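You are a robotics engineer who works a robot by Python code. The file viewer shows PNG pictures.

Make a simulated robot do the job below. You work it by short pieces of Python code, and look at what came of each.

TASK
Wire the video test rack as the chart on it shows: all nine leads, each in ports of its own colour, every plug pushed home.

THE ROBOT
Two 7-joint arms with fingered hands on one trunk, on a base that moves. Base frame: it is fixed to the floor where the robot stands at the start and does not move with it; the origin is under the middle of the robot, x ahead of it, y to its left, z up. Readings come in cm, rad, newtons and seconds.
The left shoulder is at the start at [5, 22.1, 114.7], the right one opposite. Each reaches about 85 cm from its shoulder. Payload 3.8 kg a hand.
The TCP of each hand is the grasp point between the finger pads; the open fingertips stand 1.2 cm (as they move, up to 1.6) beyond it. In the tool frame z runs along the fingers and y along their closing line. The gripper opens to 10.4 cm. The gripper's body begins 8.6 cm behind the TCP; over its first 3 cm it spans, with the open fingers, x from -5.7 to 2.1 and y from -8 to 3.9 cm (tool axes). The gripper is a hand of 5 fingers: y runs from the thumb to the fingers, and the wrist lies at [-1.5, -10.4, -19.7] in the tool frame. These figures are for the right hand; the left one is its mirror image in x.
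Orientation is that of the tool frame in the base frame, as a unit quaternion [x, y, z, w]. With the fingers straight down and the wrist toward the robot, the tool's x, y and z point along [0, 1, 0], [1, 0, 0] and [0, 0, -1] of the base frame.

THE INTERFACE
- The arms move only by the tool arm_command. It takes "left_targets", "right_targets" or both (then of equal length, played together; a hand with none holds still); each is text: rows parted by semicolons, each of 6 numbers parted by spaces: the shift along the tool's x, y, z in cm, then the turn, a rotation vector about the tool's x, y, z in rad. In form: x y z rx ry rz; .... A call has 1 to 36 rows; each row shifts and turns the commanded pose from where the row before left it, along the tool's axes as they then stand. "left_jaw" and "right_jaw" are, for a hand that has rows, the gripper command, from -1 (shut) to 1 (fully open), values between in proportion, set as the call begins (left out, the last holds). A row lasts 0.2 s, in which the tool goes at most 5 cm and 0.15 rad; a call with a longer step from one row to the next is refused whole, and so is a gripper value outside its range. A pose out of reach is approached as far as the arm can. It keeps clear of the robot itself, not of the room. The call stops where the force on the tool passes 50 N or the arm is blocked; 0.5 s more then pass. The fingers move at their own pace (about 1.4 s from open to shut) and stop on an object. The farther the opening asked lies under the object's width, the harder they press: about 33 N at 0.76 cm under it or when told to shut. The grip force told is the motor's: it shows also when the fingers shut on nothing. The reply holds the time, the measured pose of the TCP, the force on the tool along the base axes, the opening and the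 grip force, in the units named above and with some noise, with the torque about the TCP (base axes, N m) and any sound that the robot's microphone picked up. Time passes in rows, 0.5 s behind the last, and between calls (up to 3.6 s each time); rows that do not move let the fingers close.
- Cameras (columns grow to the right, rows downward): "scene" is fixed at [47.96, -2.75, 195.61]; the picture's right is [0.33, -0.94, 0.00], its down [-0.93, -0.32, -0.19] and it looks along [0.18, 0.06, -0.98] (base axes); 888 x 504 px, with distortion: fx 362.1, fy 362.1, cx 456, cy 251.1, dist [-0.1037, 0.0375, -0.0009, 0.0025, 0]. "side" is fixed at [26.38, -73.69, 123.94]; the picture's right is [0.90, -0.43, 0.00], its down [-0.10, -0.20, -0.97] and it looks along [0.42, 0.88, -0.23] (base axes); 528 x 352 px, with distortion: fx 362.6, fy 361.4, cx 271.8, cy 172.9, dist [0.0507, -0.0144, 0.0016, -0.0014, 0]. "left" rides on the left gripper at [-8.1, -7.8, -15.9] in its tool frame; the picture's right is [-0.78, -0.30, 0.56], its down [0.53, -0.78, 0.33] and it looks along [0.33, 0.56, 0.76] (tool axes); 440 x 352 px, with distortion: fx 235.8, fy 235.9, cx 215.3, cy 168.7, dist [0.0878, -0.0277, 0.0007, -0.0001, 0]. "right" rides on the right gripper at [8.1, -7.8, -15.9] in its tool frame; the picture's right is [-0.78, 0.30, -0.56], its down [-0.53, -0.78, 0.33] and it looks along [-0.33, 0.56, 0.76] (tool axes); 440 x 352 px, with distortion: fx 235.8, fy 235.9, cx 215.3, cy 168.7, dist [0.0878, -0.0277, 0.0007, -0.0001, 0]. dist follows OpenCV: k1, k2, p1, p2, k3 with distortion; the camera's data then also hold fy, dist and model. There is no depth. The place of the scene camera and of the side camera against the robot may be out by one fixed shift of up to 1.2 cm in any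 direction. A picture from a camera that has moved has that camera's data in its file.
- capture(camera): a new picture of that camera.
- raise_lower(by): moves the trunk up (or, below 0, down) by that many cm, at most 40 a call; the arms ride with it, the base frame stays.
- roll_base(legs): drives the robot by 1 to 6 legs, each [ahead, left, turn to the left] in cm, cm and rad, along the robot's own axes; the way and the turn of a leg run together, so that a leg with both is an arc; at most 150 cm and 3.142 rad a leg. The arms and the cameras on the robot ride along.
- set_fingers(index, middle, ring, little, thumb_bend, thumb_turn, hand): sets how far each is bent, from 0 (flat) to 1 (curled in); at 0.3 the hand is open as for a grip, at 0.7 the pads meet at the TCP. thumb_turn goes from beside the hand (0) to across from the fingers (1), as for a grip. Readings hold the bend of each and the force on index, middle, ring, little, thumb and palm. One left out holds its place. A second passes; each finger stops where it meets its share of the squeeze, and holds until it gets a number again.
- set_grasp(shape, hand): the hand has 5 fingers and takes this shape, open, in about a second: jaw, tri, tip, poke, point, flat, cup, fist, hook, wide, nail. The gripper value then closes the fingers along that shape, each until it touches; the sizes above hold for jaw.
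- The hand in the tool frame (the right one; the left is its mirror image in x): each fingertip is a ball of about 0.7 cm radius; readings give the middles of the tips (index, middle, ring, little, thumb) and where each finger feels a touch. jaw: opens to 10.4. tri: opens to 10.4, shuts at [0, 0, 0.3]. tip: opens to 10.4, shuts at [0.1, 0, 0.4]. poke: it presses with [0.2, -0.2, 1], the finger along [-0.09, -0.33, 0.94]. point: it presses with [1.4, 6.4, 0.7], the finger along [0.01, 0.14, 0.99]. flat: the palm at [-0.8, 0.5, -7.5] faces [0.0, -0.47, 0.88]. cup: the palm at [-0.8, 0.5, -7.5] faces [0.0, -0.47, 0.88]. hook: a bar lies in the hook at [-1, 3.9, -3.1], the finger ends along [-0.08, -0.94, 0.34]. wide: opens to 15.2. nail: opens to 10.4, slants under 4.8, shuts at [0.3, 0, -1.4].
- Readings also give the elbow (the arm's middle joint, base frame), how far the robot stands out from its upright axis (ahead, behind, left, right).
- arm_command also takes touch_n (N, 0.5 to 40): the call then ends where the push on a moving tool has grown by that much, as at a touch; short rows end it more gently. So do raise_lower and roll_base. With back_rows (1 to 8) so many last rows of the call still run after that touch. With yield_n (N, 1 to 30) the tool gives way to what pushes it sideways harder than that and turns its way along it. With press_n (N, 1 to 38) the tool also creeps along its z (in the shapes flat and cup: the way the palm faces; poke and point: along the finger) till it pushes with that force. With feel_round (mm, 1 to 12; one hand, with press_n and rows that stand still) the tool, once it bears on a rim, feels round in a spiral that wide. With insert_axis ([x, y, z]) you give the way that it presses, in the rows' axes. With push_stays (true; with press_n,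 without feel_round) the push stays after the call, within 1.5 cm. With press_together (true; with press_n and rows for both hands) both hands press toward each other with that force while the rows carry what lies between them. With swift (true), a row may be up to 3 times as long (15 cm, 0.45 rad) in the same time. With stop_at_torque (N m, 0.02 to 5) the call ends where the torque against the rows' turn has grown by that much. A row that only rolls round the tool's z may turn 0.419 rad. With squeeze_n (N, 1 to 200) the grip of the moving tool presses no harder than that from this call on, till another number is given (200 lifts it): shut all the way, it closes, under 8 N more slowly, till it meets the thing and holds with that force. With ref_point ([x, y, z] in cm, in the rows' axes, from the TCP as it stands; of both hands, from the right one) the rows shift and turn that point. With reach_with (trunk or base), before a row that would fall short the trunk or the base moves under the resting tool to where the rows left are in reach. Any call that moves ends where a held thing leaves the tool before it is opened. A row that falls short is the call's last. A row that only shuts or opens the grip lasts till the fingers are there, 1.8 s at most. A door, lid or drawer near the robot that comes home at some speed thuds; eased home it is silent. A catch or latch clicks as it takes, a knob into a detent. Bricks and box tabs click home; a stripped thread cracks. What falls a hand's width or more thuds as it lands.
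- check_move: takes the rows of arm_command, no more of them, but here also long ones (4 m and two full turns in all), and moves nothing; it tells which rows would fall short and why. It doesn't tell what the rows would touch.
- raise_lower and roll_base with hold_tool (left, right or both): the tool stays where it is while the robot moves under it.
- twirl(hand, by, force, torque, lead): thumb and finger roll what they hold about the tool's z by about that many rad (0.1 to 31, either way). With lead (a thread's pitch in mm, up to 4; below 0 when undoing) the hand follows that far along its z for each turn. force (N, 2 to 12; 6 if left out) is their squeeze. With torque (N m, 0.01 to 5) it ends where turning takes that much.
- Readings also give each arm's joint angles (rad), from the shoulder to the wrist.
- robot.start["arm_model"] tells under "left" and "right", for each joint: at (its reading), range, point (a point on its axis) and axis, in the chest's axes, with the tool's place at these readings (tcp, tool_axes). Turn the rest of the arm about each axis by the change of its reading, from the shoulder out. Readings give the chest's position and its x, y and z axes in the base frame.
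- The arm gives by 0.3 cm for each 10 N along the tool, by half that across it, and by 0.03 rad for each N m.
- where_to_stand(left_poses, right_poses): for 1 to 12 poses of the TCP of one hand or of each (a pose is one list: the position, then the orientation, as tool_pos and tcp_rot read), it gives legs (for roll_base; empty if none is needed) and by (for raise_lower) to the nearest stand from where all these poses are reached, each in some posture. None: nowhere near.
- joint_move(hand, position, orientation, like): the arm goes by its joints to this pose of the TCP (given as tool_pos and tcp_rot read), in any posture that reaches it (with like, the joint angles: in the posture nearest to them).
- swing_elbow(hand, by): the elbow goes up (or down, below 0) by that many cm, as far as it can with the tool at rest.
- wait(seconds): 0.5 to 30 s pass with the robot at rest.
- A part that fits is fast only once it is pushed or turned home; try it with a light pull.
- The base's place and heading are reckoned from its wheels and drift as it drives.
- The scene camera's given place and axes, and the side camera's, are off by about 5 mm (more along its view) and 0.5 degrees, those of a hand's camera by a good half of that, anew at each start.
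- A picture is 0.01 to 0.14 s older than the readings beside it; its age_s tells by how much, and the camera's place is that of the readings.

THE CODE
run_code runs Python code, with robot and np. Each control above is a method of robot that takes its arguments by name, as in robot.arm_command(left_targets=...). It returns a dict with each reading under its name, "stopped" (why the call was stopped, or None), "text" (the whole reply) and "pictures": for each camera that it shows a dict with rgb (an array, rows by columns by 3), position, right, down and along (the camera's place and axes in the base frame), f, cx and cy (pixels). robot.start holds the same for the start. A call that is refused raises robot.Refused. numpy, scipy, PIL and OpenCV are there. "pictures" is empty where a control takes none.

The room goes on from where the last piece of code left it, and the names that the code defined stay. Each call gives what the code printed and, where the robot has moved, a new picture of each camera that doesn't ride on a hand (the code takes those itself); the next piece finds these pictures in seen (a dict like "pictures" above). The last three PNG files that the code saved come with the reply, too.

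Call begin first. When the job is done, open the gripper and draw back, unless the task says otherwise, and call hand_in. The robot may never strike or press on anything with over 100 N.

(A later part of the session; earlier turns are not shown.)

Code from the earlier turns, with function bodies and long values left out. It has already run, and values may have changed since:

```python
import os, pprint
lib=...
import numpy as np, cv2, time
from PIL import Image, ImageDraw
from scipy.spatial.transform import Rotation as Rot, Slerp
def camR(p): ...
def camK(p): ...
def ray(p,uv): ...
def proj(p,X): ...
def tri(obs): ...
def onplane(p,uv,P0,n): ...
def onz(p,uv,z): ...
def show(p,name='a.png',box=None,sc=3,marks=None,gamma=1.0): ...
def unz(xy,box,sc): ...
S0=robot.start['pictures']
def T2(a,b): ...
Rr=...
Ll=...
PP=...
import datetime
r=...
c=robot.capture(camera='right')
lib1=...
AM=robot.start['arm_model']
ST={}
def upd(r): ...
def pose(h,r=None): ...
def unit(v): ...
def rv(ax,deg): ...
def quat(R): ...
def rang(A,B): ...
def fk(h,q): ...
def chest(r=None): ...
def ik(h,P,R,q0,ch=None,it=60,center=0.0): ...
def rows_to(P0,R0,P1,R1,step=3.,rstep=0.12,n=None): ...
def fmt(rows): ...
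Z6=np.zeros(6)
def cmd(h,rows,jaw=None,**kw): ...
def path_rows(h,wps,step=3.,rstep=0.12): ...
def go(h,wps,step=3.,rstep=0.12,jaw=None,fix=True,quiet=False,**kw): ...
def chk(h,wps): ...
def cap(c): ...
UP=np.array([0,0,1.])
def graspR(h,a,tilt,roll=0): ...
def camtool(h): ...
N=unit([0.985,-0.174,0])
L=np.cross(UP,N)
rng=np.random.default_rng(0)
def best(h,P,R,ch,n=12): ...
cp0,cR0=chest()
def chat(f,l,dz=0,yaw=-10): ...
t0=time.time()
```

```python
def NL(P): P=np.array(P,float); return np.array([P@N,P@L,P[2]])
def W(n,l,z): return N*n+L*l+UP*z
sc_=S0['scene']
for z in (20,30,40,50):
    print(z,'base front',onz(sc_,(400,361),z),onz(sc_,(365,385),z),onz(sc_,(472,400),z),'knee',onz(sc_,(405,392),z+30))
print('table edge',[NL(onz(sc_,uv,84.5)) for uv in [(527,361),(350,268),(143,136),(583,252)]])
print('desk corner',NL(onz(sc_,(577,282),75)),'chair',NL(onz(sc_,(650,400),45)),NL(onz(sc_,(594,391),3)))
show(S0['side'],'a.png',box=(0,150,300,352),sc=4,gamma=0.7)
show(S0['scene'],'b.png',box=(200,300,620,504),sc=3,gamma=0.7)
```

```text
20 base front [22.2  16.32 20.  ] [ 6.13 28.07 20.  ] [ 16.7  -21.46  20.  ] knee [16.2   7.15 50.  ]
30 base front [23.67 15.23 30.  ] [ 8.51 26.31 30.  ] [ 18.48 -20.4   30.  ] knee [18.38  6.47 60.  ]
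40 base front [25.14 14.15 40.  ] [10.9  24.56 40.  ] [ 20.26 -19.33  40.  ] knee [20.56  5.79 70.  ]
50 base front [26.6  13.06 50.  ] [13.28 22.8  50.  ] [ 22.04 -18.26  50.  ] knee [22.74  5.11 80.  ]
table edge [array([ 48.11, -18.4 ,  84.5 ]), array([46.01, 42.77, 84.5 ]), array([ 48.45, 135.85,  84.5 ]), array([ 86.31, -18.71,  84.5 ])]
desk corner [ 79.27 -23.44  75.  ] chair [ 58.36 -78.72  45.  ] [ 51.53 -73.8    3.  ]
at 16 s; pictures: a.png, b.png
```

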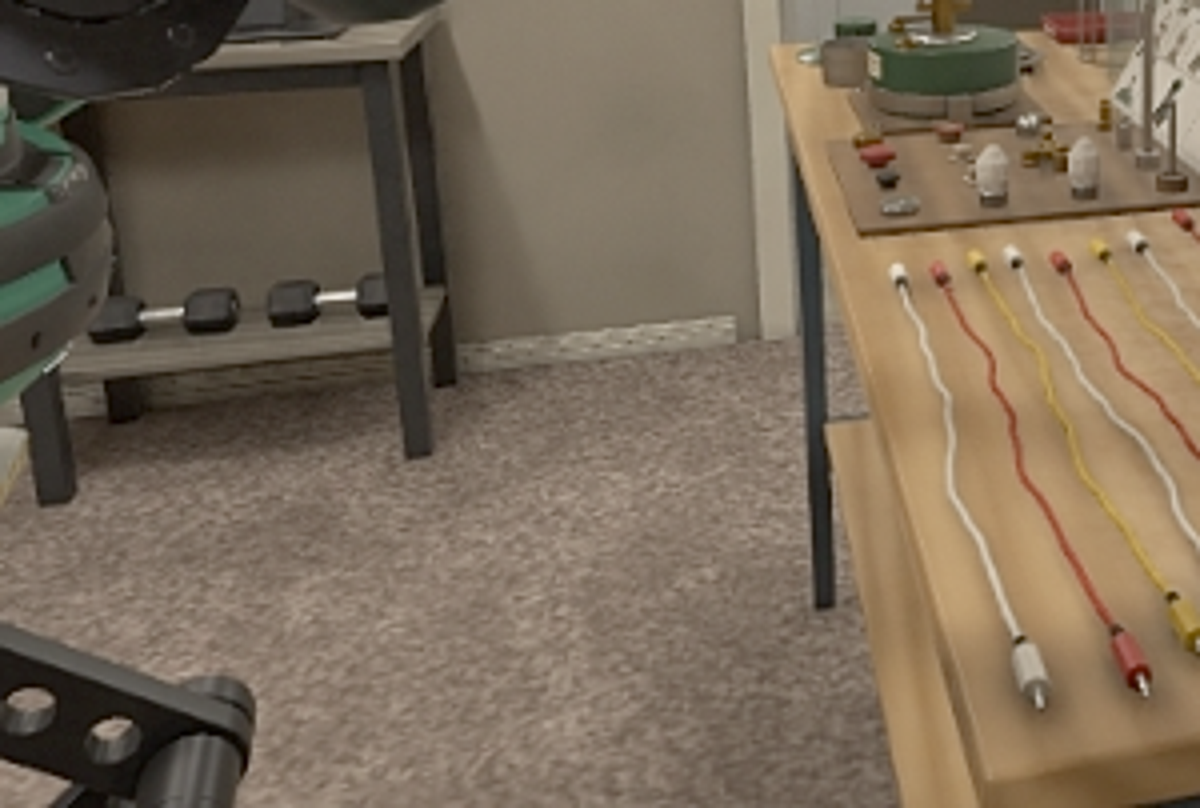

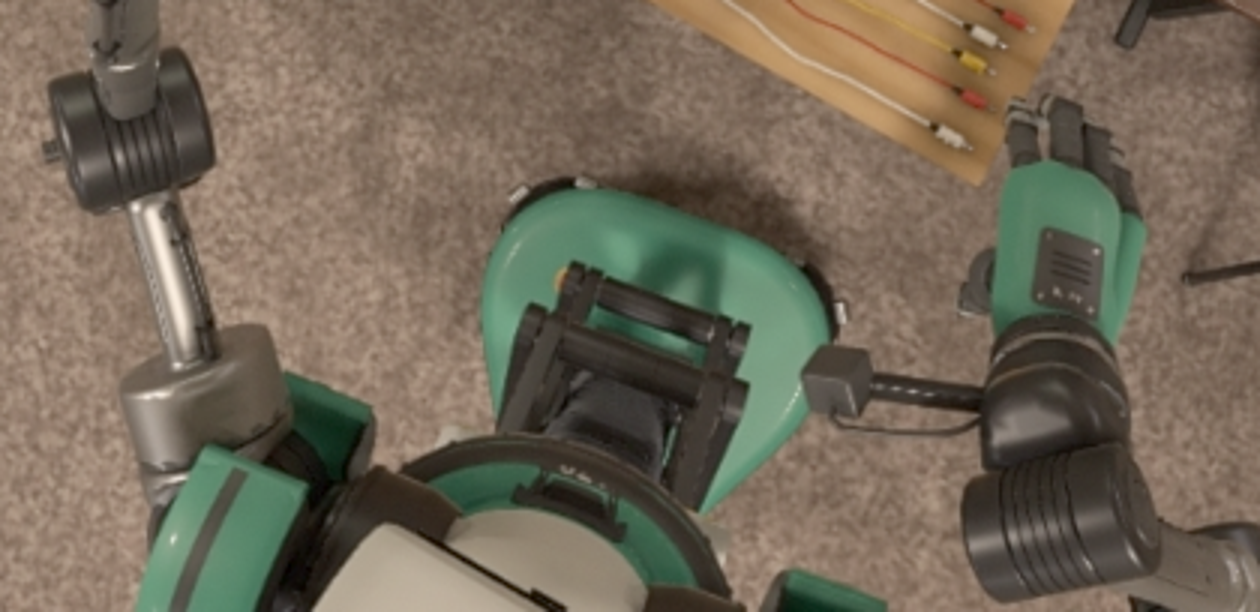

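```python
def ikb(h,P,R,ch,q0=(0.9,0.4,-0.8,1.5,0.2,-1.2,1.8)):
    q,e,m,pts=ik(h,np.array(P,float),R,np.array(q0),ch,center=0.3,it=50)
    return q,e,m,pts
for dz in (0,10):
  for bl in (20,30,40):
    ch=chat(18,bl,dz)
    print('dz',dz,'base l',bl)
    for nm,P,R in [('gL1',W(52.3,37,85.3),graspR('right',L,45)),('gL9',W(79.6,37,85.3),graspR('right',L,45))]+[('%s r%d'%(k,ro),W(84,l,z),graspR('right',N,45,ro)) for k,l,z in(('T',36,89.5),('A',39,98),('O',11,98)) for ro in (20,45,70)]:
        q,e,m,pts=ikb('right',P,R,ch)
        print('   %-7s e %.1f m %.2f'%(nm,e,m),q,'elb',NL(pts[3]),'wr',NL(pts[5]))
```

```text
dz 0 base l 20
   gL1     e 0.0 m 0.36 [ 0.42  0.28 -1.13  2.15 -0.08 -1.14  1.57] elb [32.24 -7.6  87.4 ] wr [41.86 21.99 98.18]
   gL9     e 0.0 m 0.51 [ 1.07  0.11 -1.12  1.2   0.64 -0.67  1.29] elb [47.33 -2.67 98.28] wr [69.15 21.99 98.18]
   T r20   e 20.2 m 0.00 [ 1.4  -0.4  -1.09  0.35  0.13 -1.48  2.91] elb [ 48.01  11.75 108.01] wr [ 74.23  31.19 103.61]
   T r45   e 0.5 m 0.00 [ 1.11 -0.4  -0.72  0.82 -0.05 -1.38  2.92] elb [ 45.85  11.13 101.86] wr [ 69.12  34.08 105.9 ]
   T r70   e 0.0 m 0.05 [ 0.86 -0.35 -0.48  1.12  0.02 -1.19  2.85] elb [42.63  9.27 96.06] wr [ 68.99  27.46 103.72]
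   A r20   e 146.4 m 0.00 [ 2.46 -0.4  -0.62  0.09  0.33  2.01  2.4 ] elb [ 40.57  10.9  134.32] wr [ 62.83  23.75 154.91]
   A r45   e 4.5 m 0.00 [ 1.41 -0.4  -0.9   0.68  0.27 -1.45  3.  ] elb [ 48.39  11.46 108.87] wr [ 70.5   35.31 114.03]
   A r70   e 0.0 m 0.01 [ 1.06 -0.39 -0.54  1.07  0.09 -1.32  2.95] elb [ 45.49  10.5  100.65] wr [ 68.99  30.46 112.22]
   O r20   e 0.0 m 0.22 [ 0.89 -0.15 -0.39  1.49 -0.46 -1.78  2.18] elb [44.64  3.48 95.67] wr [ 68.99  16.41 113.68]
   O r45   e 0.0 m 0.27 [ 0.85 -0.08 -0.25  1.61 -0.07 -1.74  2.34] elb [44.14  0.93 94.56] wr [ 68.99   9.28 114.5 ]
   O r70   e 0.0 m 0.38 [ 0.77 -0.03 -0.11  1.66  0.3  -1.62  2.47] elb [42.58 -1.02 92.86] wr [ 68.99   2.47 112.22]
dz 0 base l 30
   gL1     e 0.0 m 0.13 [ 0.29  0.61 -0.95  2.38  0.08 -1.02  1.51] elb [28.42 -6.93 89.97] wr [41.85 21.99 98.18]
   gL9     e 0.0 m 0.77 [ 0.97  0.37 -1.    1.42  0.79 -0.7   1.12] elb [44.92 -0.27 96.97] wr [69.15 21.99 98.18]
   T r20   e 0.0 m 0.08 [ 1.04 -0.32 -0.72  0.97 -0.33 -1.64  2.65] elb [45.63 18.89 99.56] wr [ 68.99  41.41 105.18]
   T r45   e 0.0 m 0.15 [ 0.86 -0.25 -0.51  1.25 -0.18 -1.5   2.66] elb [43.28 16.66 95.36] wr [ 68.99  34.28 106.  ]
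   T r70   e 0.0 m 0.18 [ 0.71 -0.22 -0.34  1.41  0.09 -1.31  2.65] elb [40.59 15.25 92.38] wr [ 68.99  27.47 103.72]
   A r20   e 0.0 m 0.04 [ 1.29 -0.36 -0.83  0.87 -0.11 -1.75  2.68] elb [ 48.11  20.21 105.75] wr [ 68.99  44.41 113.68]
   A r45   e 0.0 m 0.11 [ 1.07 -0.29 -0.57  1.2  -0.08 -1.65  2.72] elb [ 46.55  17.84 100.25] wr [ 68.99  37.28 114.5 ]
   A r70   e 0.0 m 0.14 [ 0.88 -0.26 -0.39  1.4   0.1  -1.47  2.76] elb [43.91 16.59 96.01] wr [ 68.99  30.46 112.22]
   O r20   e 0.0 m 0.27 [ 0.82 -0.03 -0.21  1.64 -0.4  -1.74  1.99] elb [43.62  9.44 93.87] wr [ 68.99  16.41 113.68]
   O r45   e 0.0 m 0.26 [ 0.82  0.11 -0.13  1.67  0.09 -1.74  2.23] elb [43.58  5.08 93.97] wr [ 68.99   9.28 114.5 ]
   O r70   e 0.0 m 0.38 [ 0.76  0.2  -0.01  1.66  0.53 -1.62  2.4 ] elb [42.12  2.15 93.19] wr [ 68.99   2.47 112.22]
dz 0 base l 40
   gL1     e 0.0 m 0.01 [ 0.13  1.04 -0.7   2.5   0.29 -0.74  1.55] elb [25.09 -6.36 98.33] wr [41.85 21.99 98.18]
   gL9     e 0.0 m 1.00 [ 0.93  0.61 -0.94  1.51  1.04 -0.66  0.91] elb [42.14  3.16 98.03] wr [69.15 21.99 98.19]
   T r20   e 0.0 m 0.22 [ 0.82 -0.18 -0.51  1.33 -0.48 -1.64  2.38] elb [42.88 24.63 94.17] wr [ 68.99  41.41 105.18]
   T r45   e 0.0 m 0.27 [ 0.73 -0.14 -0.34  1.49 -0.16 -1.54  2.44] elb [41.32 22.82 92.3 ] wr [ 68.99  34.28 106.  ]
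   T r70   e 0.0 m 0.30 [ 0.64 -0.1  -0.18  1.56  0.21 -1.39  2.48] elb [39.42 21.29 90.61] wr [ 68.99  27.47 103.72]
   A r20   e 0.0 m 0.17 [ 1.01 -0.23 -0.55  1.29 -0.4  -1.81  2.37] elb [46.14 26.1  98.6 ] wr [ 68.99  44.41 113.68]
   A r45   e 0.0 m 0.23 [ 0.92 -0.17 -0.39  1.48 -0.12 -1.72  2.5 ] elb [44.97 24.08 96.24] wr [ 68.99  37.28 114.5 ]
   A r70   e 0.0 m 0.26 [ 0.8  -0.14 -0.23  1.59  0.19 -1.56  2.59] elb [42.92 22.67 93.67] wr [ 68.99  30.47 112.22]
   O r20   e 0.0 m 0.30 [ 0.81  0.22 -0.14  1.67 -0.16 -1.7   1.95] elb [42.95 11.84 94.04] wr [ 68.99  16.41 113.68]
   O r45   e 0.0 m 0.35 [ 0.82  0.44 -0.12  1.64  0.42 -1.66  2.23] elb [42.05  5.92 95.86] wr [ 68.99   9.28 114.5 ]
   O r70   e 0.0 m 0.50 [ 0.77  0.54 -0.05  1.55  0.87 -1.51  2.36] elb [40.23  3.02 96.18] wr [ 68.99   2.47 112.22]
dz 10 base l 20
   gL1     e 0.0 m 0.59 [ 0.27  0.29 -1.12  1.92 -0.21 -0.84  1.59] elb [28.12 -7.89 96.39] wr [41.85 21.99 98.18]
   gL9     e 0.0 m 0.42 [ 1.02  0.02 -1.22  0.9   0.67 -0.4   1.22] elb [ 46.1    0.06 106.72] wr [69.15 21.99 98.19]
   T r20   e 31.3 m 0.00 [ 1.27 -0.4  -0.94  0.07 -0.15 -1.22  3.  ] elb [ 47.23  11.53 115.25] wr [ 74.66  24.03 102.  ]
   T r45   e 5.4 m 0.00 [ 1.08 -0.4  -0.77  0.52 -0.09 -1.1   3.  ] elb [ 45.31  11.23 111.04] wr [ 70.31  31.81 105.03]
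   T r70   e 0.0 m 0.03 [ 0.79 -0.37 -0.44  0.89 -0.05 -0.91  2.82] elb [ 41.26   9.75 105.  ] wr [ 68.99  27.46 103.72]
   A r20   e 39.9 m 0.00 [ 1.62 -0.4  -0.81  0.03 -0.06 -1.19  2.95] elb [ 49.13  11.31 124.42] wr [ 79.67  22.96 120.44]
   A r45   e 7.7 m 0.00 [ 1.25 -0.4  -0.88  0.57  0.11 -1.26  3.  ] elb [ 47.07  11.43 114.71] wr [ 71.32  33.67 113.33]
   A r70   e 0.0 m 0.00 [ 0.91 -0.4  -0.52  0.96  0.   -1.1   2.91] elb [ 43.1   10.66 107.52] wr [ 68.99  30.46 112.22]
   O r20   e 0.0 m 0.28 [ 0.73 -0.12 -0.41  1.43 -0.49 -1.59  2.29] elb [ 41.31   2.69 102.27] wr [ 68.99  16.41 113.68]
   O r45   e 0.0 m 0.32 [ 0.67 -0.08 -0.25  1.55 -0.12 -1.51  2.35] elb [ 40.12   0.89 101.05] wr [ 68.99   9.28 114.5 ]
   O r70   e 0.0 m 0.37 [ 0.6  -0.03 -0.1   1.58  0.29 -1.38  2.39] elb [38.63 -0.86 99.89] wr [ 68.99   2.47 112.22]
dz 10 base l 30
   gL1     e 0.0 m 0.39 [ 0.18  0.6  -0.99  2.13 -0.07 -0.72  1.55] elb [25.66 -6.66 99.37] wr [41.85 21.99 98.18]
   gL9     e 0.0 m 0.71 [ 0.94  0.31 -1.15  1.17  0.84 -0.43  1.04] elb [ 44.44   1.55 105.69] wr [69.15 21.99 98.19]
   T r20   e 0.0 m 0.05 [ 0.97 -0.35 -0.74  0.72 -0.4  -1.4   2.78] elb [ 44.23  19.93 108.37] wr [ 68.99  41.41 105.18]
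   T r45   e 0.0 m 0.13 [ 0.75 -0.27 -0.49  1.08 -0.27 -1.25  2.69] elb [ 41.08  16.99 103.43] wr [ 68.99  34.28 106.  ]
   T r70   e 0.0 m 0.18 [ 0.62 -0.22 -0.32  1.22  0.07 -1.04  2.6 ] elb [ 38.54  15.25 100.91] wr [ 68.99  27.47 103.72]
   A r20   e 0.0 m 0.02 [ 1.13 -0.38 -0.82  0.77 -0.24 -1.57  2.76] elb [ 46.05  20.84 111.93] wr [ 68.99  44.41 113.68]
   A r45   e 0.0 m 0.11 [ 0.89 -0.3  -0.56  1.13 -0.19 -1.44  2.73] elb [ 43.61  17.93 106.36] wr [ 68.99  37.28 114.5 ]
   A r70   e 0.0 m 0.14 [ 0.72 -0.26 -0.38  1.32  0.05 -1.24  2.7 ] elb [ 40.71  16.41 102.89] wr [ 68.99  30.46 112.22]
   O r20   e 0.0 m 0.39 [ 0.65 -0.01 -0.23  1.57 -0.41 -1.53  2.1 ] elb [ 39.74   8.8  100.61] wr [ 68.99  16.41 113.68]
   O r45   e 0.0 m 0.46 [ 0.63  0.06 -0.09  1.62  0.02 -1.51  2.19] elb [ 39.37   6.49 100.38] wr [ 68.99   9.28 114.5 ]
   O r70   e 0.0 m 0.54 [ 0.6   0.14  0.03  1.58  0.48 -1.42  2.27] elb [ 38.41   3.8  100.07] wr [ 68.99   2.47 112.22]
dz 10 base l 40
   gL1     e 0.0 m 0.28 [ 0.04  0.92 -0.8   2.23  0.1  -0.51  1.53] elb [ 23.07  -4.11 105.3 ] wr [41.85 21.99 98.18]
   gL9     e 0.0 m 0.96 [ 0.94  0.56 -1.16  1.28  1.19 -0.39  0.76] elb [ 42.55   4.78 107.18] wr [69.15 21.99 98.19]
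   T r20   e 0.0 m 0.22 [ 0.72 -0.18 -0.51  1.16 -0.53 -1.42  2.51] elb [ 40.79  24.63 102.35] wr [ 68.99  41.41 105.18]
   T r45   e 0.0 m 0.26 [ 0.61 -0.14 -0.32  1.34 -0.21 -1.28  2.47] elb [ 38.59  22.94 100.35] wr [ 68.99  34.28 106.  ]
   T r70   e 0.0 m 0.31 [ 0.54 -0.09 -0.17  1.39  0.22 -1.13  2.41] elb [37.   21.15 99.11] wr [ 68.99  27.47 103.72]
   A r20   e 0.0 m 0.18 [ 0.85 -0.22 -0.57  1.22 -0.46 -1.62  2.47] elb [ 43.28  25.75 104.98] wr [ 68.99  44.41 113.68]
   A r45   e 0.0 m 0.23 [ 0.74 -0.17 -0.39  1.42 -0.18 -1.49  2.51] elb [ 41.33  23.94 102.59] wr [ 68.99  37.28 114.5 ]
   A r70   e 0.0 m 0.27 [ 0.63 -0.13 -0.23  1.51  0.17 -1.33  2.52] elb [ 39.21  22.48 100.66] wr [ 68.99  30.47 112.22]
   O r20   e 0.0 m 0.54 [ 0.62  0.16 -0.09  1.61 -0.24 -1.47  1.98] elb [ 38.96  13.67 100.44] wr [ 68.99  16.41 113.68]
   O r45   e 0.0 m 0.54 [ 0.63  0.27  0.    1.58  0.25 -1.47  2.1 ] elb [ 38.84  10.04 101.28] wr [ 68.99   9.28 114.5 ]
   O r70   e 0.0 m 0.65 [ 0.61  0.42  0.03  1.47  0.77 -1.36  2.2 ] elb [ 37.79   6.04 102.3 ] wr [ 68.99   2.47 112.22]
at 16 s; pictures: none, as the robot has not moved
```

```python
r=upd(robot.raise_lower(by=8)); print(r['stopped'],r['chest position'],r['chest axes'],r['right_tool_pos'],r['left_tool_pos'])
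r=upd(robot.set_grasp(shape='tip',hand='left'))
cmd('left',[Z6],jaw=-0.7); cmd('right',[Z6],jaw=-0.65)
P=np.array([50,-12,122.]);R=graspR('right',[0.8,0.6,0],45,20)
q,e,m,pts=ikb('right',P,R,chest());print(q,e,m,pts)
r=upd(robot.joint_move(hand='right',position=list(P),orientation=quat(R),like=[float(x) for x in q]))
print(r['text'])
```

```text
None [-0.99, 0.01, 123.02] [[0.9979, 0.0, -0.0648], [0.0, 1.0, 0.0], [0.0648, 0.0, 0.9979]] [44.67, -18.95, 137.83] [55.13, 24.74, 138.02]
[ 1.66  0.94 -1.12  2.12  1.17 -1.61  2.41] 0.0001593949182564146 0.39094806845141195 [[  2.92 -15.2  122.78]
 [  2.92 -22.1  122.78]
 [  8.09 -29.18 122.88]
 [ 22.24 -44.13 124.47]
 [ 28.   -36.18 129.19]
 [ 34.74 -16.68 137.68]
 [ 38.46 -16.45 133.62]]
t: 28.3
left_tool_pos: [55.0, 24.72, 138.03]
left_tcp_rot: [0.707, 0.707, 0.0, 0.0]
left_ft_force: [-0.1, -0.6, -1.5]
left_torque: [-0.01, 0.01, 0.0]
left_opening: 1.48
left_gripper_force: 0.1
left_shape: tip
left_bend: [0.64, 0.93, 0.95, 0.96, 0.65, 1.0]
left_finger forces: [0.0, 0.0, 0.1, 0.0, 0.0, 0.0]
left_fingertips: [[0.04, 1.41, 0.41], [0.9, -0.31, -4.77], [2.44, -0.67, -5.52], [3.69, -0.78, -6.25], [0.01, -1.7, 0.29]]
left_joint angles: [1.799, 0.504, -0.623, 1.222, 0.88, -2.004, 0.356]
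left_elbow: [28.43, 34.64, 130.45]
right_tool_pos: [50.02, -11.92, 121.92]
right_tcp_rot: [0.884, 0.225, 0.309, -0.27]
right_ft_force: [1.2, 0.9, -0.5]
right_torque: [-0.02, -0.03, -0.01]
right_opening: 1.89
right_gripper_force: 0.0
right_shape: tip
right_bend: [0.62, 0.93, 0.95, 0.96, 0.63, 1.0]
right_finger forces: [0.0, 0.0, 0.1, 0.0, 0.0, 0.0]
right_fingertips: [[0.08, 1.62, 0.41], [-0.91, -0.23, -4.69], [-2.49, -0.71, -5.52], [-3.75, -0.85, -6.22], [-0.08, -1.7, 0.31]]
right_joint angles: [1.663, 0.955, -1.161, 2.129, 1.155, -1.58, 2.421]
right_elbow: [21.67, -44.4, 125.45]
trunk travel left (down, up): [-30.5, 15.1]
robot x, y, heading: [0.03, -0.22, -0.001]
stands out: [59.2, 31.6, 42.3, 51.5]
chest position: [-1.34, -0.0, 123.8]
chest axes: [[0.9983, 0.0, -0.0583], [0.0, 1.0, 0.0001], [0.0583, -0.0001, 0.9983]]
at 28 s; pictures: scene, side
```

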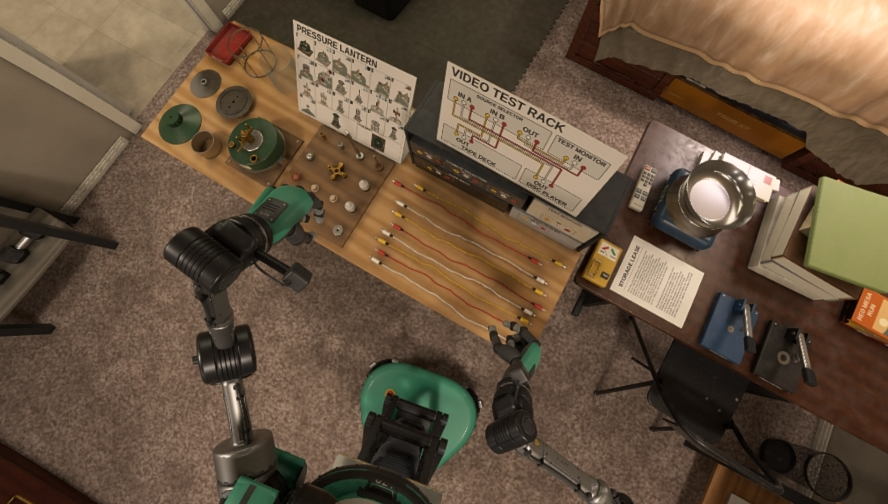

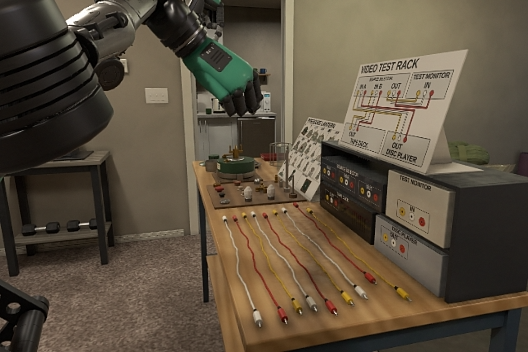

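```python
lib2 = r'''
N=unit([0.985,-0.174,0]);L=np.cross(UP,N)
def NL(P): P=np.array(P,float); return np.stack([P@N,P@L,P[...,2]],-1)
def W(n,l,z): return N*n+L*l+UP*z
CAMT={}
for _h in('left','right'):
    _p=robot.start['pictures'][_h];_P,_R=pose(_h,robot.start)
    CAMT[_h]=(_R.T@(_p['position']-_P),camR(_p)@_R)   # position in tool, rows = cam axes in tool
def seg(a,b,r0,r1,n):
    t=np.linspace(0,1,n)[:,None];return np.c_[np.array(a)*(1-t)+np.array(b)*t,r0*(1-t)+r1*t]
HS=np.vstack([seg([0,1.6,.4],[.6,4,-3],.75,1.1,4),seg([.6,4,-3],[1,3.2,-7],1.1,1.3,3),
 seg([0,-1.7,.3],[.3,-3,-3.5],.75,1.3,4),seg([.3,-3,-3.5],[.5,-3.5,-9],1.3,2.,4),
 seg([-1,2.5,-2.6],[-4.4,2.2,-4],1.2,1.2,4),seg([-1,-.3,-4.7],[-3.8,-.8,-6.2],1,1,3),
 seg([-.2,2,-7],[-3.6,2,-7.5],2.3,2.3,3),seg([-1.5,0,-9],[-1.5,-5,-12.5],3.9,3.9,3),seg([-1.5,-5,-12.5],[-1.5,-10.4,-19.7],3.9,4.3,4),
 seg([8.1,-7.8,-15.9],[8.8,-8.8,-17.2],2.0,2.4,2),seg([7,-8.3,-16.6],[2,-8,-16],1.2,1.2,3)])
def hs(h,P,R):
    a=HS.copy()
    if h=='left': a[:,0]*=-1
    return np.c_[a[:,:3]@R.T+P,a[:,3]]
def arms(pts):
    return np.vstack([seg(pts[5],pts[5],5.2,5.2,1),seg(pts[5],pts[4],4,4,5),seg(pts[4],pts[3],4,6,3),seg(pts[3],pts[2],6.,5,4)])
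BOX=[('table',(46,125),(-19,140),(0,84.6)),('rack',(85.4,115),(-17.2,43.5),(80,107.2)),
 ('chart0',(85.8,100),(-9,34),(107,113)),('chart1',(87.4,100),(-9,34),(113,119)),('chart2',(89,100),(-9,34),(119,125)),('chart3',(90.5,100),(-9,34),(125,131.5)),
 ('parts',(48,86),(45,75),(80,90.5)),('tall',(72,86),(45,75),(80,101)),('lantern',(55,85),(70,112),(80,104)),
 ('lchart',(81,100),(44,90),(80,100)),('lchart2',(85,100),(44,90),(100,113)),('desk',(78,150),(-200,-21),(0,81))]
def envd(S):
    p=NL(S[:,:3]);best=(99,None)
    for nm,a,b,c in BOX:
        lo=np.array([a[0],b[0],c[0]]);hi=np.array([a[1],b[1],c[1]])
        d=np.linalg.norm(np.maximum(np.maximum(lo-p,p-hi),0),axis=1)-S[:,3]
        i=d.argmin()
        if d[i]<best[0]: best=(round(float(d[i]),1),nm,int(i))
    return best
def ssd(A,B): return float((np.linalg.norm(A[:,None,:3]-B[None,:,:3],axis=2)-A[:,None,3]-B[None,:,3]).min())
def body(h,P=None,R=None,q=None):
    if P is None: P,R=pose(h);q=ST[h+'_joint angles']
    cp,cR=chest();pts=fk(h,q)[2]@cR.T+cp
    return np.vstack([hs(h,P,R),arms(pts)])
def other(h): return 'left' if h=='right' else 'right'
def obs_pose(h,target,dirv,dist,spin,px):
    """tool pose so that the camera sits at target+dirv*dist and sees the target at pixel px"""
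    ct,cA=CAMT[h];d=-unit(dirv)
    v=unit([(px[0]-215.3)/235.8,(px[1]-168.7)/235.8,1])@cA   # ray in tool
    ref=UP if abs(d[2])<0.95 else N
    e1=unit(ref-d*(ref@d));Bw=np.c_[d,e1,np.cross(d,e1)]
    u=-cA[1];f1=unit(u-v*(u@v));Bt=np.c_[v,f1,np.cross(v,f1)]
    R=rv(d,spin)@Bw@Bt.T
    return np.array(target)-d*dist-R@ct,R
def simpath(h,wps,q=None,oth=None,start=None,skip=0):
    """follow the waypoints with the IK; worst ik error, joint margin, clearance to room and other arm"""
    P,R=start or pose(h);q=np.array(ST[h+'_joint angles'] if q is None else q);oth=body(other(h)) if oth is None else oth
    we=0;wm=9;wd=(99,);wo=99
    for P1,R1 in wps:
        P1=np.array(P1,float) if P1 is not None else P;R1=R if R1 is None else R1
        w=Rot.from_matrix(R.T@R1).as_rotvec();n=max(1,int(np.linalg.norm(P1-P)/4),int(np.linalg.norm(w)/.2))
        for i in range(1,n+1):
            p=P+(P1-P)*i/n;r=R@Rot.from_rotvec(w*i/n).as_matrix()
            q,e,m,pts=ik(h,p,r,q,it=22,center=0.3)
            B=np.vstack([hs(h,p,r),arms(pts)]);d=envd(B[skip:])
            we=max(we,e);wm=min(wm,m);wd=min(wd,d,key=lambda x:x[0]);wo=min(wo,ssd(B,oth))
        P,R=P1,R1
    return dict(e=round(float(we),2),m=round(wm,2),env=wd,oth=round(wo,1),q=q)
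def findobs(h,target,dirs,dists,oth=None,spins=range(-180,180,20),pxs=None,top=5,q0=None,minenv=3,minoth=4):
    oth=body(other(h)) if oth is None else oth;out=[]
    pxs=pxs or ([(290,150)] if h=='left' else [(140,150)])
    for dv in dirs:
      for di in dists:
        for px in pxs:
          for sp in spins:
            P,R=obs_pose(h,target,dv,di,sp,px);H=hs(h,P,R)
            if envd(H)[0]<minenv or ssd(H,oth)<minoth: continue
            q,e,m,pts=ik(h,P,R,np.array(q0 if q0 is not None else (0.9,0.5,-0.8,1.5,0.2,-1.2,1.2)),center=0.3,it=40)
            if e>0.1: continue
            B=np.vstack([H,arms(pts)]);de=envd(B);do=ssd(B,oth)
            if de[0]<minenv or do<minoth: continue
            out.append(dict(s=min(m,0.4)*10+min(de[0],7)*.5+min(do,8)*.5,m=round(m,2),env=de,oth=round(do,1),dv=np.array(dv),di=di,sp=sp,px=px,P=P,R=R,q=q))
    out.sort(key=lambda o:-o['s'])
    for o in out[:top]: print({k:v for k,v in o.items() if k not in('R',)})
    return out
'''
open('/workdir/lib2.py','w').write(lib2); exec(lib2)
print(CAMT)
P,R=pose('right')
o=findobs('left',P,[R[:,0]],[22])
if o: print(simpath('left',[(o[0]['P'],o[0]['R'])]))
```

```text
{'left': (array([ -7.93,  -8.04, -15.96]), array([[-0.78, -0.3 ,  0.56],
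       [ 0.53, -0.78,  0.33],
       [ 0.33,  0.56,  0.76]])), 'right': (array([  8.27,  -7.75, -15.93]), array([[-0.78,  0.3 , -0.56],
       [-0.53, -0.78,  0.33],
       [-0.33,  0.55,  0.76]]))}
at 28 s; pictures: none, as the robot has not moved
```

```python
A=[];B=[]
for i in range(5):
    r=upd(robot.wait(seconds=0.5));c=cap('right');A.append(r['right_tool_pos']+r['right_tcp_rot']);B.append(np.r_[c['position'],c['along']])
np.set_printoptions(precision=4);print(np.array(A));print(np.array(B));np.set_printoptions(precision=2)
P,R=pose('right')
o=findobs('left',P,[[0,1,0],[0.2,1,0.4],[-.3,1,0]],[22])
if o: print(simpath('left',[(o[0]['P'],o[0]['R'])]))
```

```text
[[ 50.06  -11.9   121.95    0.885   0.226   0.307  -0.268]
 [ 49.95  -12.04  122.04    0.884   0.224   0.309  -0.269]
 [ 49.95  -12.04  122.04    0.884   0.224   0.309  -0.269]
 [ 49.95  -12.05  122.04    0.884   0.224   0.309  -0.269]
 [ 49.95  -12.05  122.04    0.884   0.224   0.309  -0.269]]
[[ 44.81   -13.93   140.77     0.399   -0.0273  -0.9166]
 [ 44.81   -13.92   140.77     0.3993  -0.0272  -0.9165]
 [ 44.82   -13.92   140.77     0.3992  -0.0271  -0.9165]
 [ 44.82   -13.92   140.77     0.3992  -0.0271  -0.9165]
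 [ 44.81   -13.92   140.77     0.3993  -0.0272  -0.9165]]
{'s': 10.555058121403567, 'm': 0.82, 'env': (27.8, 'chart1', 37), 'oth': 6.1, 'dv': array([0, 1, 0]), 'di': 22, 'sp': 60, 'px': (290, 150), 'P': array([ 56.75,  -8.22, 124.47]), 'q': array([ 1.67,  0.42, -1.56,  1.06,  0.11,  1.02,  1.08])}
{'s': 10.487022568952957, 'm': 0.65, 'env': (23.5, 'table', 37), 'oth': 6.0, 'dv': array([-0.3,  1. ,  0. ]), 'di': 22, 'sp': -60, 'px': (290, 150), 'P': array([ 47.6 ,  -8.75, 114.93]), 'q': array([ 0.52,  0.35, -0.54,  1.86,  1.46, -0.63,  0.87])}
{'s': 10.459386112244369, 'm': 0.53, 'env': (23.3, 'table', 24), 'oth': 5.9, 'dv': array([-0.3,  1. ,  0. ]), 'di': 22, 'sp': -80, 'px': (290, 150), 'P': array([ 45.35,  -9.43, 115.81]), 'q': array([ 0.43,  0.31, -0.51,  1.99,  1.25, -0.7 ,  1.36])}
{'s': 10.447639332956681, 'm': 0.89, 'env': (28.6, 'chart1', 18), 'oth': 5.9, 'dv': array([-0.3,  1. ,  0. ]), 'di': 22, 'sp': 40, 'px': (290, 150), 'P': array([ 55.77,  -6.3 , 121.99]), 'q': array([ 1.69,  0.67, -1.67,  1.5 ,  0.39,  0.53,  1.12])}
{'s': 10.441840505818982, 'm': 0.87, 'env': (26.9, 'chart0', 18), 'oth': 5.9, 'dv': array([-0.3,  1. ,  0. ]), 'di': 22, 'sp': 20, 'px': (290, 150), 'P': array([ 55.33,  -6.43, 119.52]), 'q': array([ 1.64,  0.67, -1.7 ,  1.51,  0.51,  0.52,  1.3 ])}
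{'e': 0.0, 'm': 0.25, 'env': (27.8, 'chart1', 37), 'oth': 6.1, 'q': array([ 1.16,  0.07, -0.4 ,  1.05,  1.97, -1.3 , -1.55])}
at 31 s; pictures: scene, side
```

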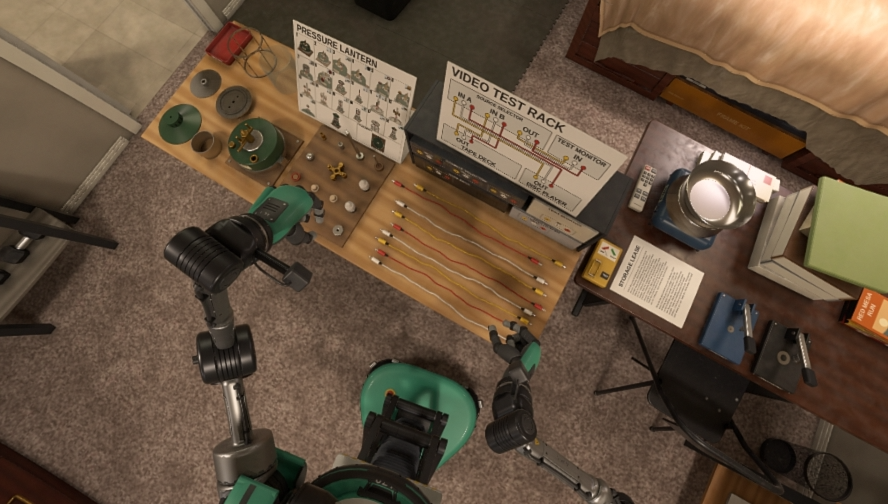

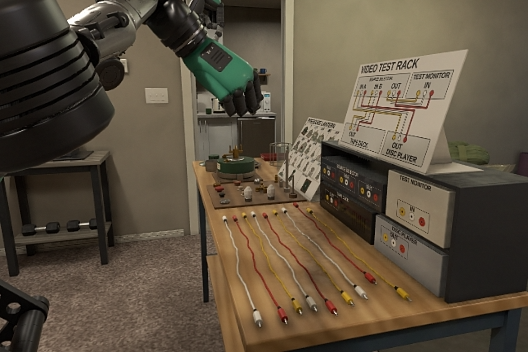

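```python
P,R=pose('right')
Po,Ro=obs_pose('left',P,[-0.3,1,0],23,-20,(290,150))
sp=simpath('left',[(Po,Ro)]);print(sp)
if sp['e']<0.2 and sp['oth']>4:
    go('left',[(Po,Ro)])
    cl=cap('left');cr=cap('right')
    P,R=pose('right');ft=np.array(ST['right_fingertips'])@R.T+P
    show(cl,'a.png',sc=3,marks=proj(cl,ft),gamma=0.7)
    show(cr,'b.png',box=(140,150,280,290),sc=6,marks=proj(cr,ft),gamma=0.7)
```

```text
{'e': 0.0, 'm': 0.21, 'env': (23.5, 'table', 40), 'oth': 6.3, 'q': array([ 0.7 ,  0.39, -0.57,  1.66,  1.86, -0.65, -0.08])}
left at [ 51.94  -6.52 115.71] err [-0.04 -0.12 -0.05] ang 0.007 F [0.4, 0.1, 0.7] q [ 0.62  0.23 -0.4   1.66  1.66 -0.8  -0.04]
at 35 s; pictures: scene, side, a.png, b.png
```

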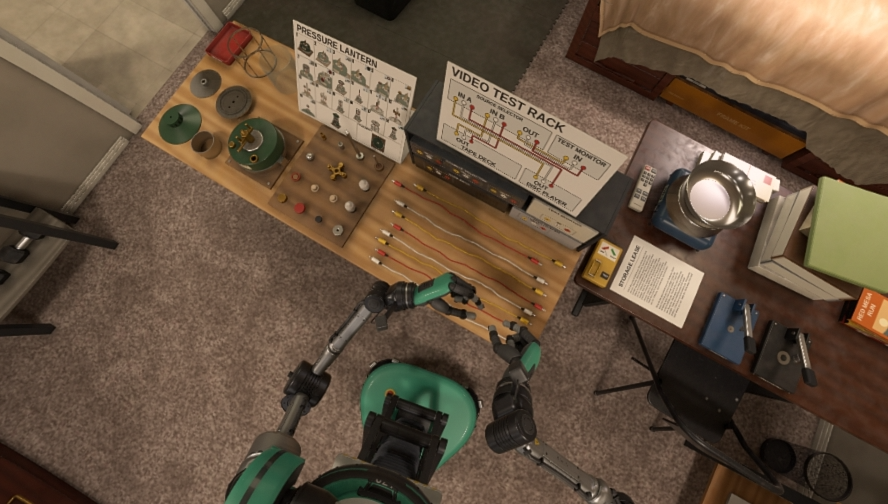

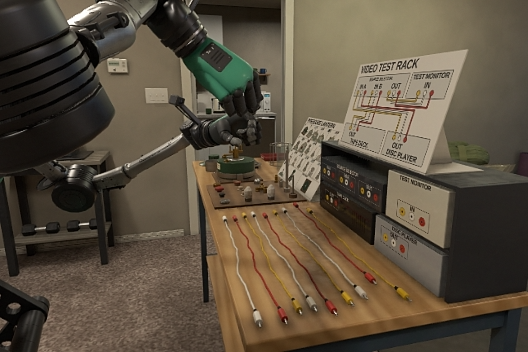

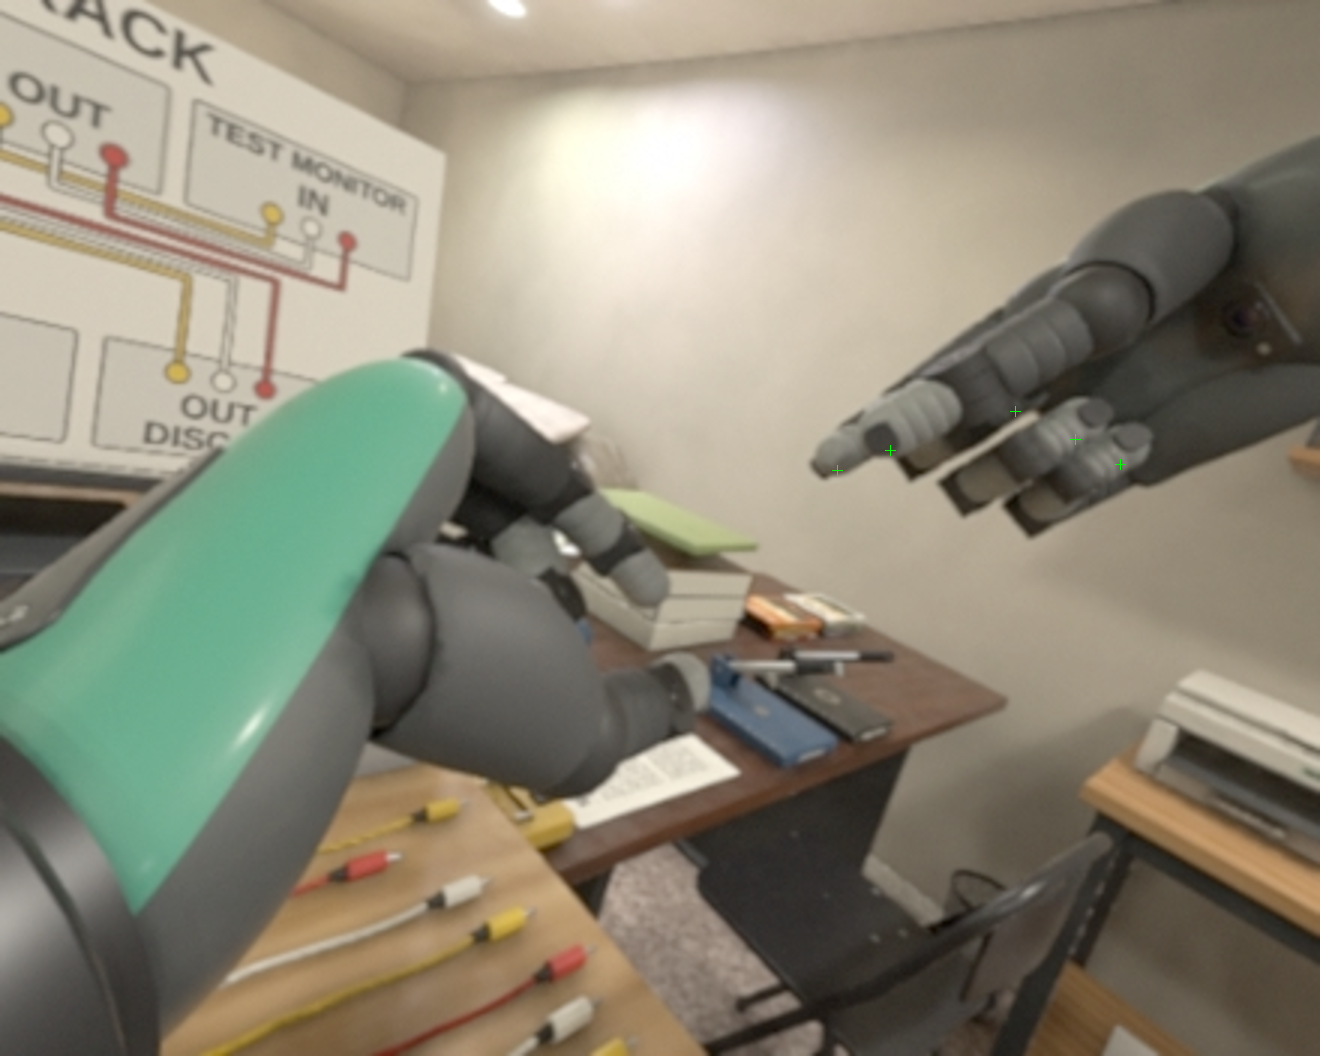

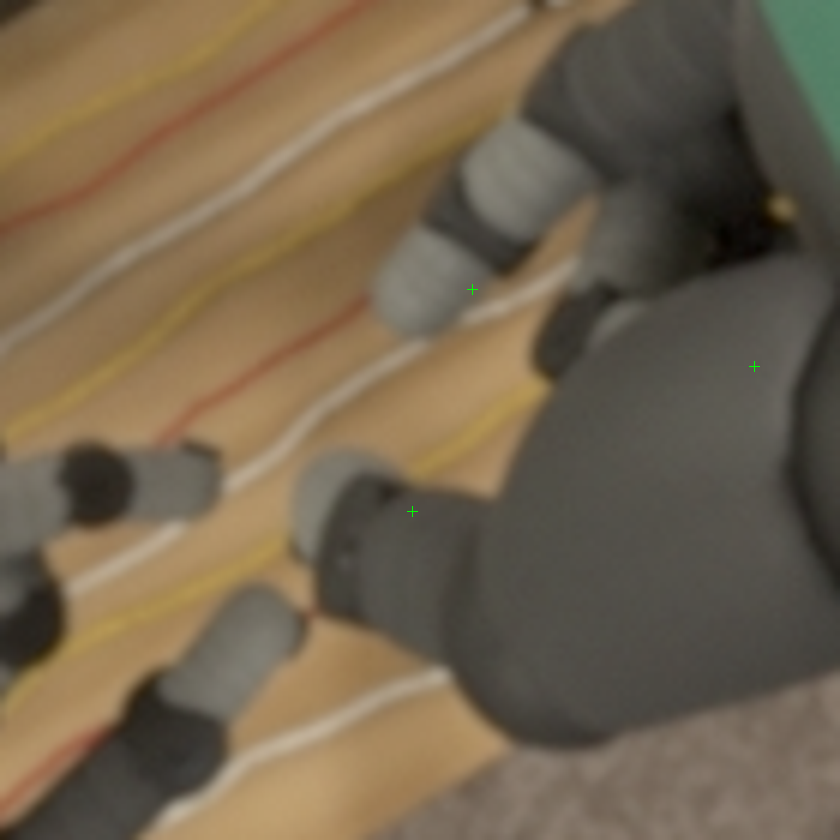

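```python
hand_l1=cl; hand_r1=cr; hand_pose1=pose('right')
P,R=pose('left')
go('left',[(P+[-3,12,4],None),([48,22,124],graspR('left',[0.9,-0.45,0],45,30))])
r=upd(robot.roll_base(legs=[[0,0,-0.174],[0,37,0],[12,0,0]]))
print(r['stopped'],r['robot x, y, heading'],r['stands out'],NL(r['chest position']))
```

```text
left at [ 47.9   22.05 123.98] err [-0.1   0.05 -0.02] ang 0.003 F [-0.7, 0.2, -0.4] q [ 1.13  0.97 -0.42  2.13  1.16 -1.88  2.31]
None [18.08, 34.55, -0.16] [52.1, 39.1, 53.6, 51.5] [ 10.51  37.08 123.89]
at 44 s; pictures: scene, side
```

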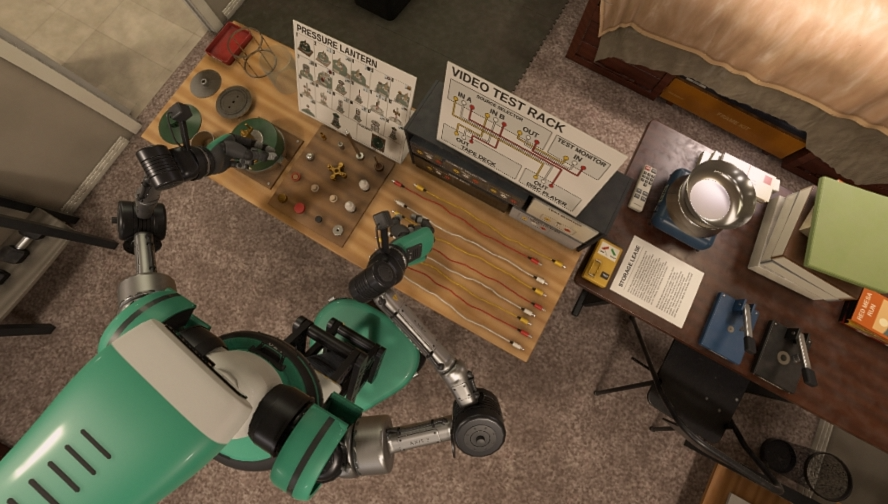

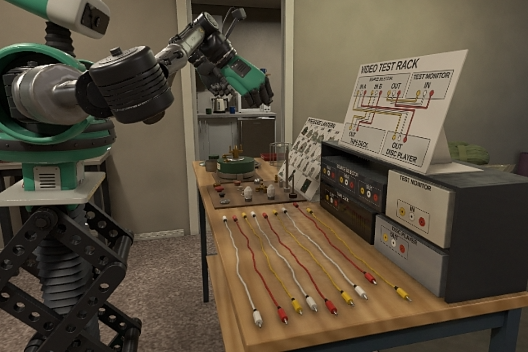

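```python
r=upd(robot.roll_base(legs=[[6,0,-0.012]]))
print(r['stopped'],r['robot x, y, heading'],r['stands out'],NL(r['chest position']))
PORT={}
for g,l0,z in (('A',39.2,97.85),('B',26.75,97.85),('O',14.4,97.85),('M',-2.85,97.85),('T',36.3,89.5),('D',2.9,89.5)):
    for i,c in enumerate('YWR'): PORT[g+c]=W(85.6,l0-3.2*i,z)
o=findobs('right',W(85.6,28,95),[-N+UP*0.5,-N+UP*0.6-L*0.5,-N+UP*.6+L*.5,-N*.6+UP],[26],pxs=[(140,130)],top=12,q0=ST['right_joint angles'])
```

```text
None [24.24, 33.37, -0.176] [52.3, 36.5, 53.6, 51.5] [ 16.69  37.11 123.86]
{'s': 11.5, 'm': 0.66, 'env': (7.1, 'rack', 3), 'oth': 27.4, 'dv': array([-0.59,  0.1 ,  1.  ]), 'di': 26, 'sp': 20, 'px': (140, 130), 'P': array([77.57, 11.5 , 98.12]), 'q': array([ 1.27,  0.77, -1.32,  1.79,  0.81, -1.35,  1.96])}
{'s': 11.5, 'm': 0.54, 'env': (8.8, 'rack', 3), 'oth': 27.5, 'dv': array([-0.59,  0.1 ,  1.  ]), 'di': 26, 'sp': 40, 'px': (140, 130), 'P': array([77.57, 14.48, 97.81]), 'q': array([ 1.12,  0.68, -1.18,  1.81,  0.7 , -1.47,  2.3 ])}
{'s': 11.4, 'm': 0.6, 'env': (6.8, 'table', 7), 'oth': 31.0, 'dv': array([-0.98,  0.17,  0.5 ]), 'di': 26, 'sp': 0, 'px': (140, 130), 'P': array([77.89,  8.86, 93.02]), 'q': array([ 0.78,  0.87, -1.18,  1.92, -0.16, -1.02,  1.98])}
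{'s': 11.129378573305328, 'm': 0.36, 'env': (9.8, 'rack', 0), 'oth': 24.6, 'dv': array([-0.59,  0.1 ,  1.  ]), 'di': 26, 'sp': 60, 'px': (140, 130), 'P': array([78.45, 17.33, 98.04]), 'q': array([ 0.88,  0.46, -0.9 ,  1.78,  0.48, -1.64,  2.51])}
{'s': 11.05, 'm': 0.59, 'env': (6.1, 'rack', 3), 'oth': 31.1, 'dv': array([-0.98,  0.17,  0.5 ]), 'di': 26, 'sp': -20, 'px': (140, 130), 'P': array([78.6 ,  6.85, 95.12]), 'q': array([ 0.98,  0.93, -1.33,  1.92, -0.05, -0.99,  1.68])}
{'s': 11.05, 'm': 0.46, 'env': (6.1, 'table', 7), 'oth': 21.6, 'dv': array([-0.9 ,  0.67,  0.6 ]), 'di': 26, 'sp': 20, 'px': (140, 130), 'P': array([78.25, 16.82, 91.94]), 'q': array([ 0.49,  0.19, -0.88,  1.67, -0.63, -1.54,  2.21])}
{'s': 10.986331493648791, 'm': 0.35, 'env': (7.3, 'rack', 3), 'oth': 21.8, 'dv': array([-0.9 ,  0.67,  0.6 ]), 'di': 26, 'sp': -40, 'px': (140, 130), 'P': array([77.63, 10.63, 97.89]), 'q': array([ 1.28,  0.59, -1.56,  1.84,  0.11, -1.66,  1.6 ])}
{'s': 10.89234125833168, 'm': 0.34, 'env': (7.1, 'table', 7), 'oth': 21.6, 'dv': array([-0.9 ,  0.67,  0.6 ]), 'di': 26, 'sp': 0, 'px': (140, 130), 'P': array([77.33, 14.34, 93.32]), 'q': array([ 0.77,  0.43, -1.16,  1.77, -0.32, -1.67,  2.06])}
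{'s': 10.85, 'm': 0.62, 'env': (5.7, 'table', 7), 'oth': 31.0, 'dv': array([-0.98,  0.17,  0.5 ]), 'di': 26, 'sp': 20, 'px': (140, 130), 'P': array([77.64, 11.49, 91.61]), 'q': array([ 0.52,  0.71, -0.94,  1.89, -0.27, -1.03,  2.16])}
{'s': 10.765862695613524, 'm': 0.4, 'env': (5.6, 'rack', 3), 'oth': 22.0, 'dv': array([-0.9 ,  0.67,  0.6 ]), 'di': 26, 'sp': -60, 'px': (140, 130), 'P': array([ 78.82,   9.85, 100.53]), 'q': array([ 1.43,  0.58, -1.64,  1.8 ,  0.24, -1.61,  1.27])}
{'s': 10.733634599941562, 'm': 0.32, 'env': (7.0, 'table', 24), 'oth': 35.0, 'dv': array([-1.07, -0.32,  0.6 ]), 'di': 26, 'sp': 120, 'px': (140, 130), 'P': array([78.84, 18.42, 97.46]), 'q': array([ 0.11, -0.08, -0.18,  1.93,  0.21, -1.01,  2.35])}
{'s': 10.659667809218602, 'm': 0.32, 'env': (8.8, 'rack', 3), 'oth': 21.7, 'dv': array([-0.9 ,  0.67,  0.6 ]), 'di': 26, 'sp': -20, 'px': (140, 130), 'P': array([77.12, 12.18, 95.39]), 'q': array([ 1.06,  0.56, -1.41,  1.83, -0.06, -1.69,  1.87])}
at 46 s; pictures: scene, side
```

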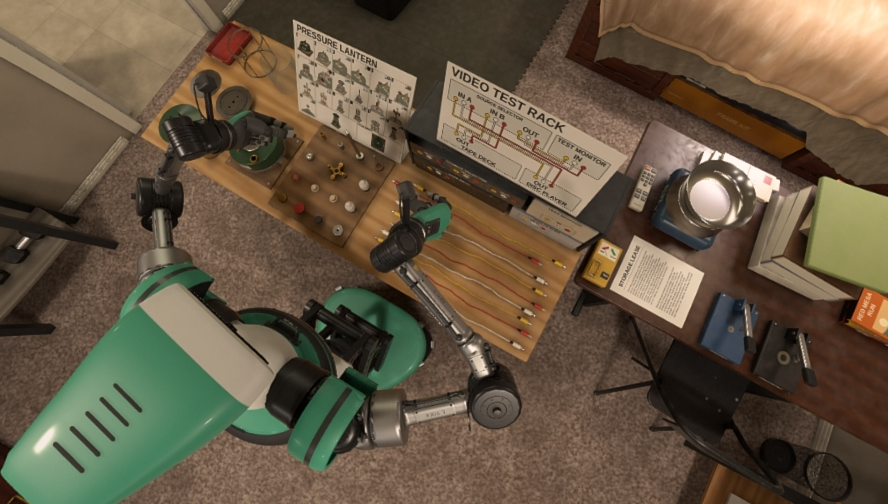

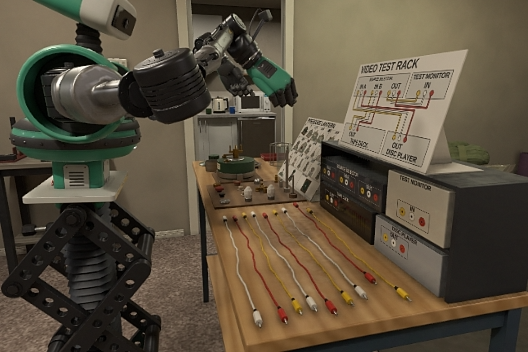

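```python
def safego(h,wps,minenv=2.5,minoth=3,**kw):
    sp=simpath(h,wps)
    if sp['e']>0.3 or sp['env'][0]<minenv or sp['oth']<minoth or sp['m']<0.03:
        print('NOT GOING',h,sp);return None
    return go(h,wps,**kw)
CAL={'left':[],'right':[]}
Po,Ro=obs_pose('right',W(89,14,119),-N+UP*0.35,34,0,(170,120))
safego('right',[(Po,Ro)]);c=cap('right');CAL['right'].append(c);show(c,'a.png',sc=3)
Po,Ro=obs_pose('right',W(85.6,28,95),-N+UP*0.7,27,0,(140,130))
safego('right',[(Po,Ro)]);c=cap('right');CAL['right'].append(c)
show(c,'b.png',sc=3,marks=proj(c,list(PORT.values())),gamma=0.7)
```

```text
right at [ 71.94  -2.1  117.54] err [-0.07 -0.04  0.1 ] ang 0.009 F [0.5, 0.2, 0.6] q [ 1.42  1.52 -1.26  2.25  0.65 -0.75  1.69]
right at [77.    9.15 95.25] err [0.09 0.12 0.11] ang 0.009 F [-0.5, 0.4, 0.4] q [ 1.2   0.94 -1.52  1.98  0.2  -1.09  2.01]
at 52 s; pictures: scene, side, a.png, b.png
```

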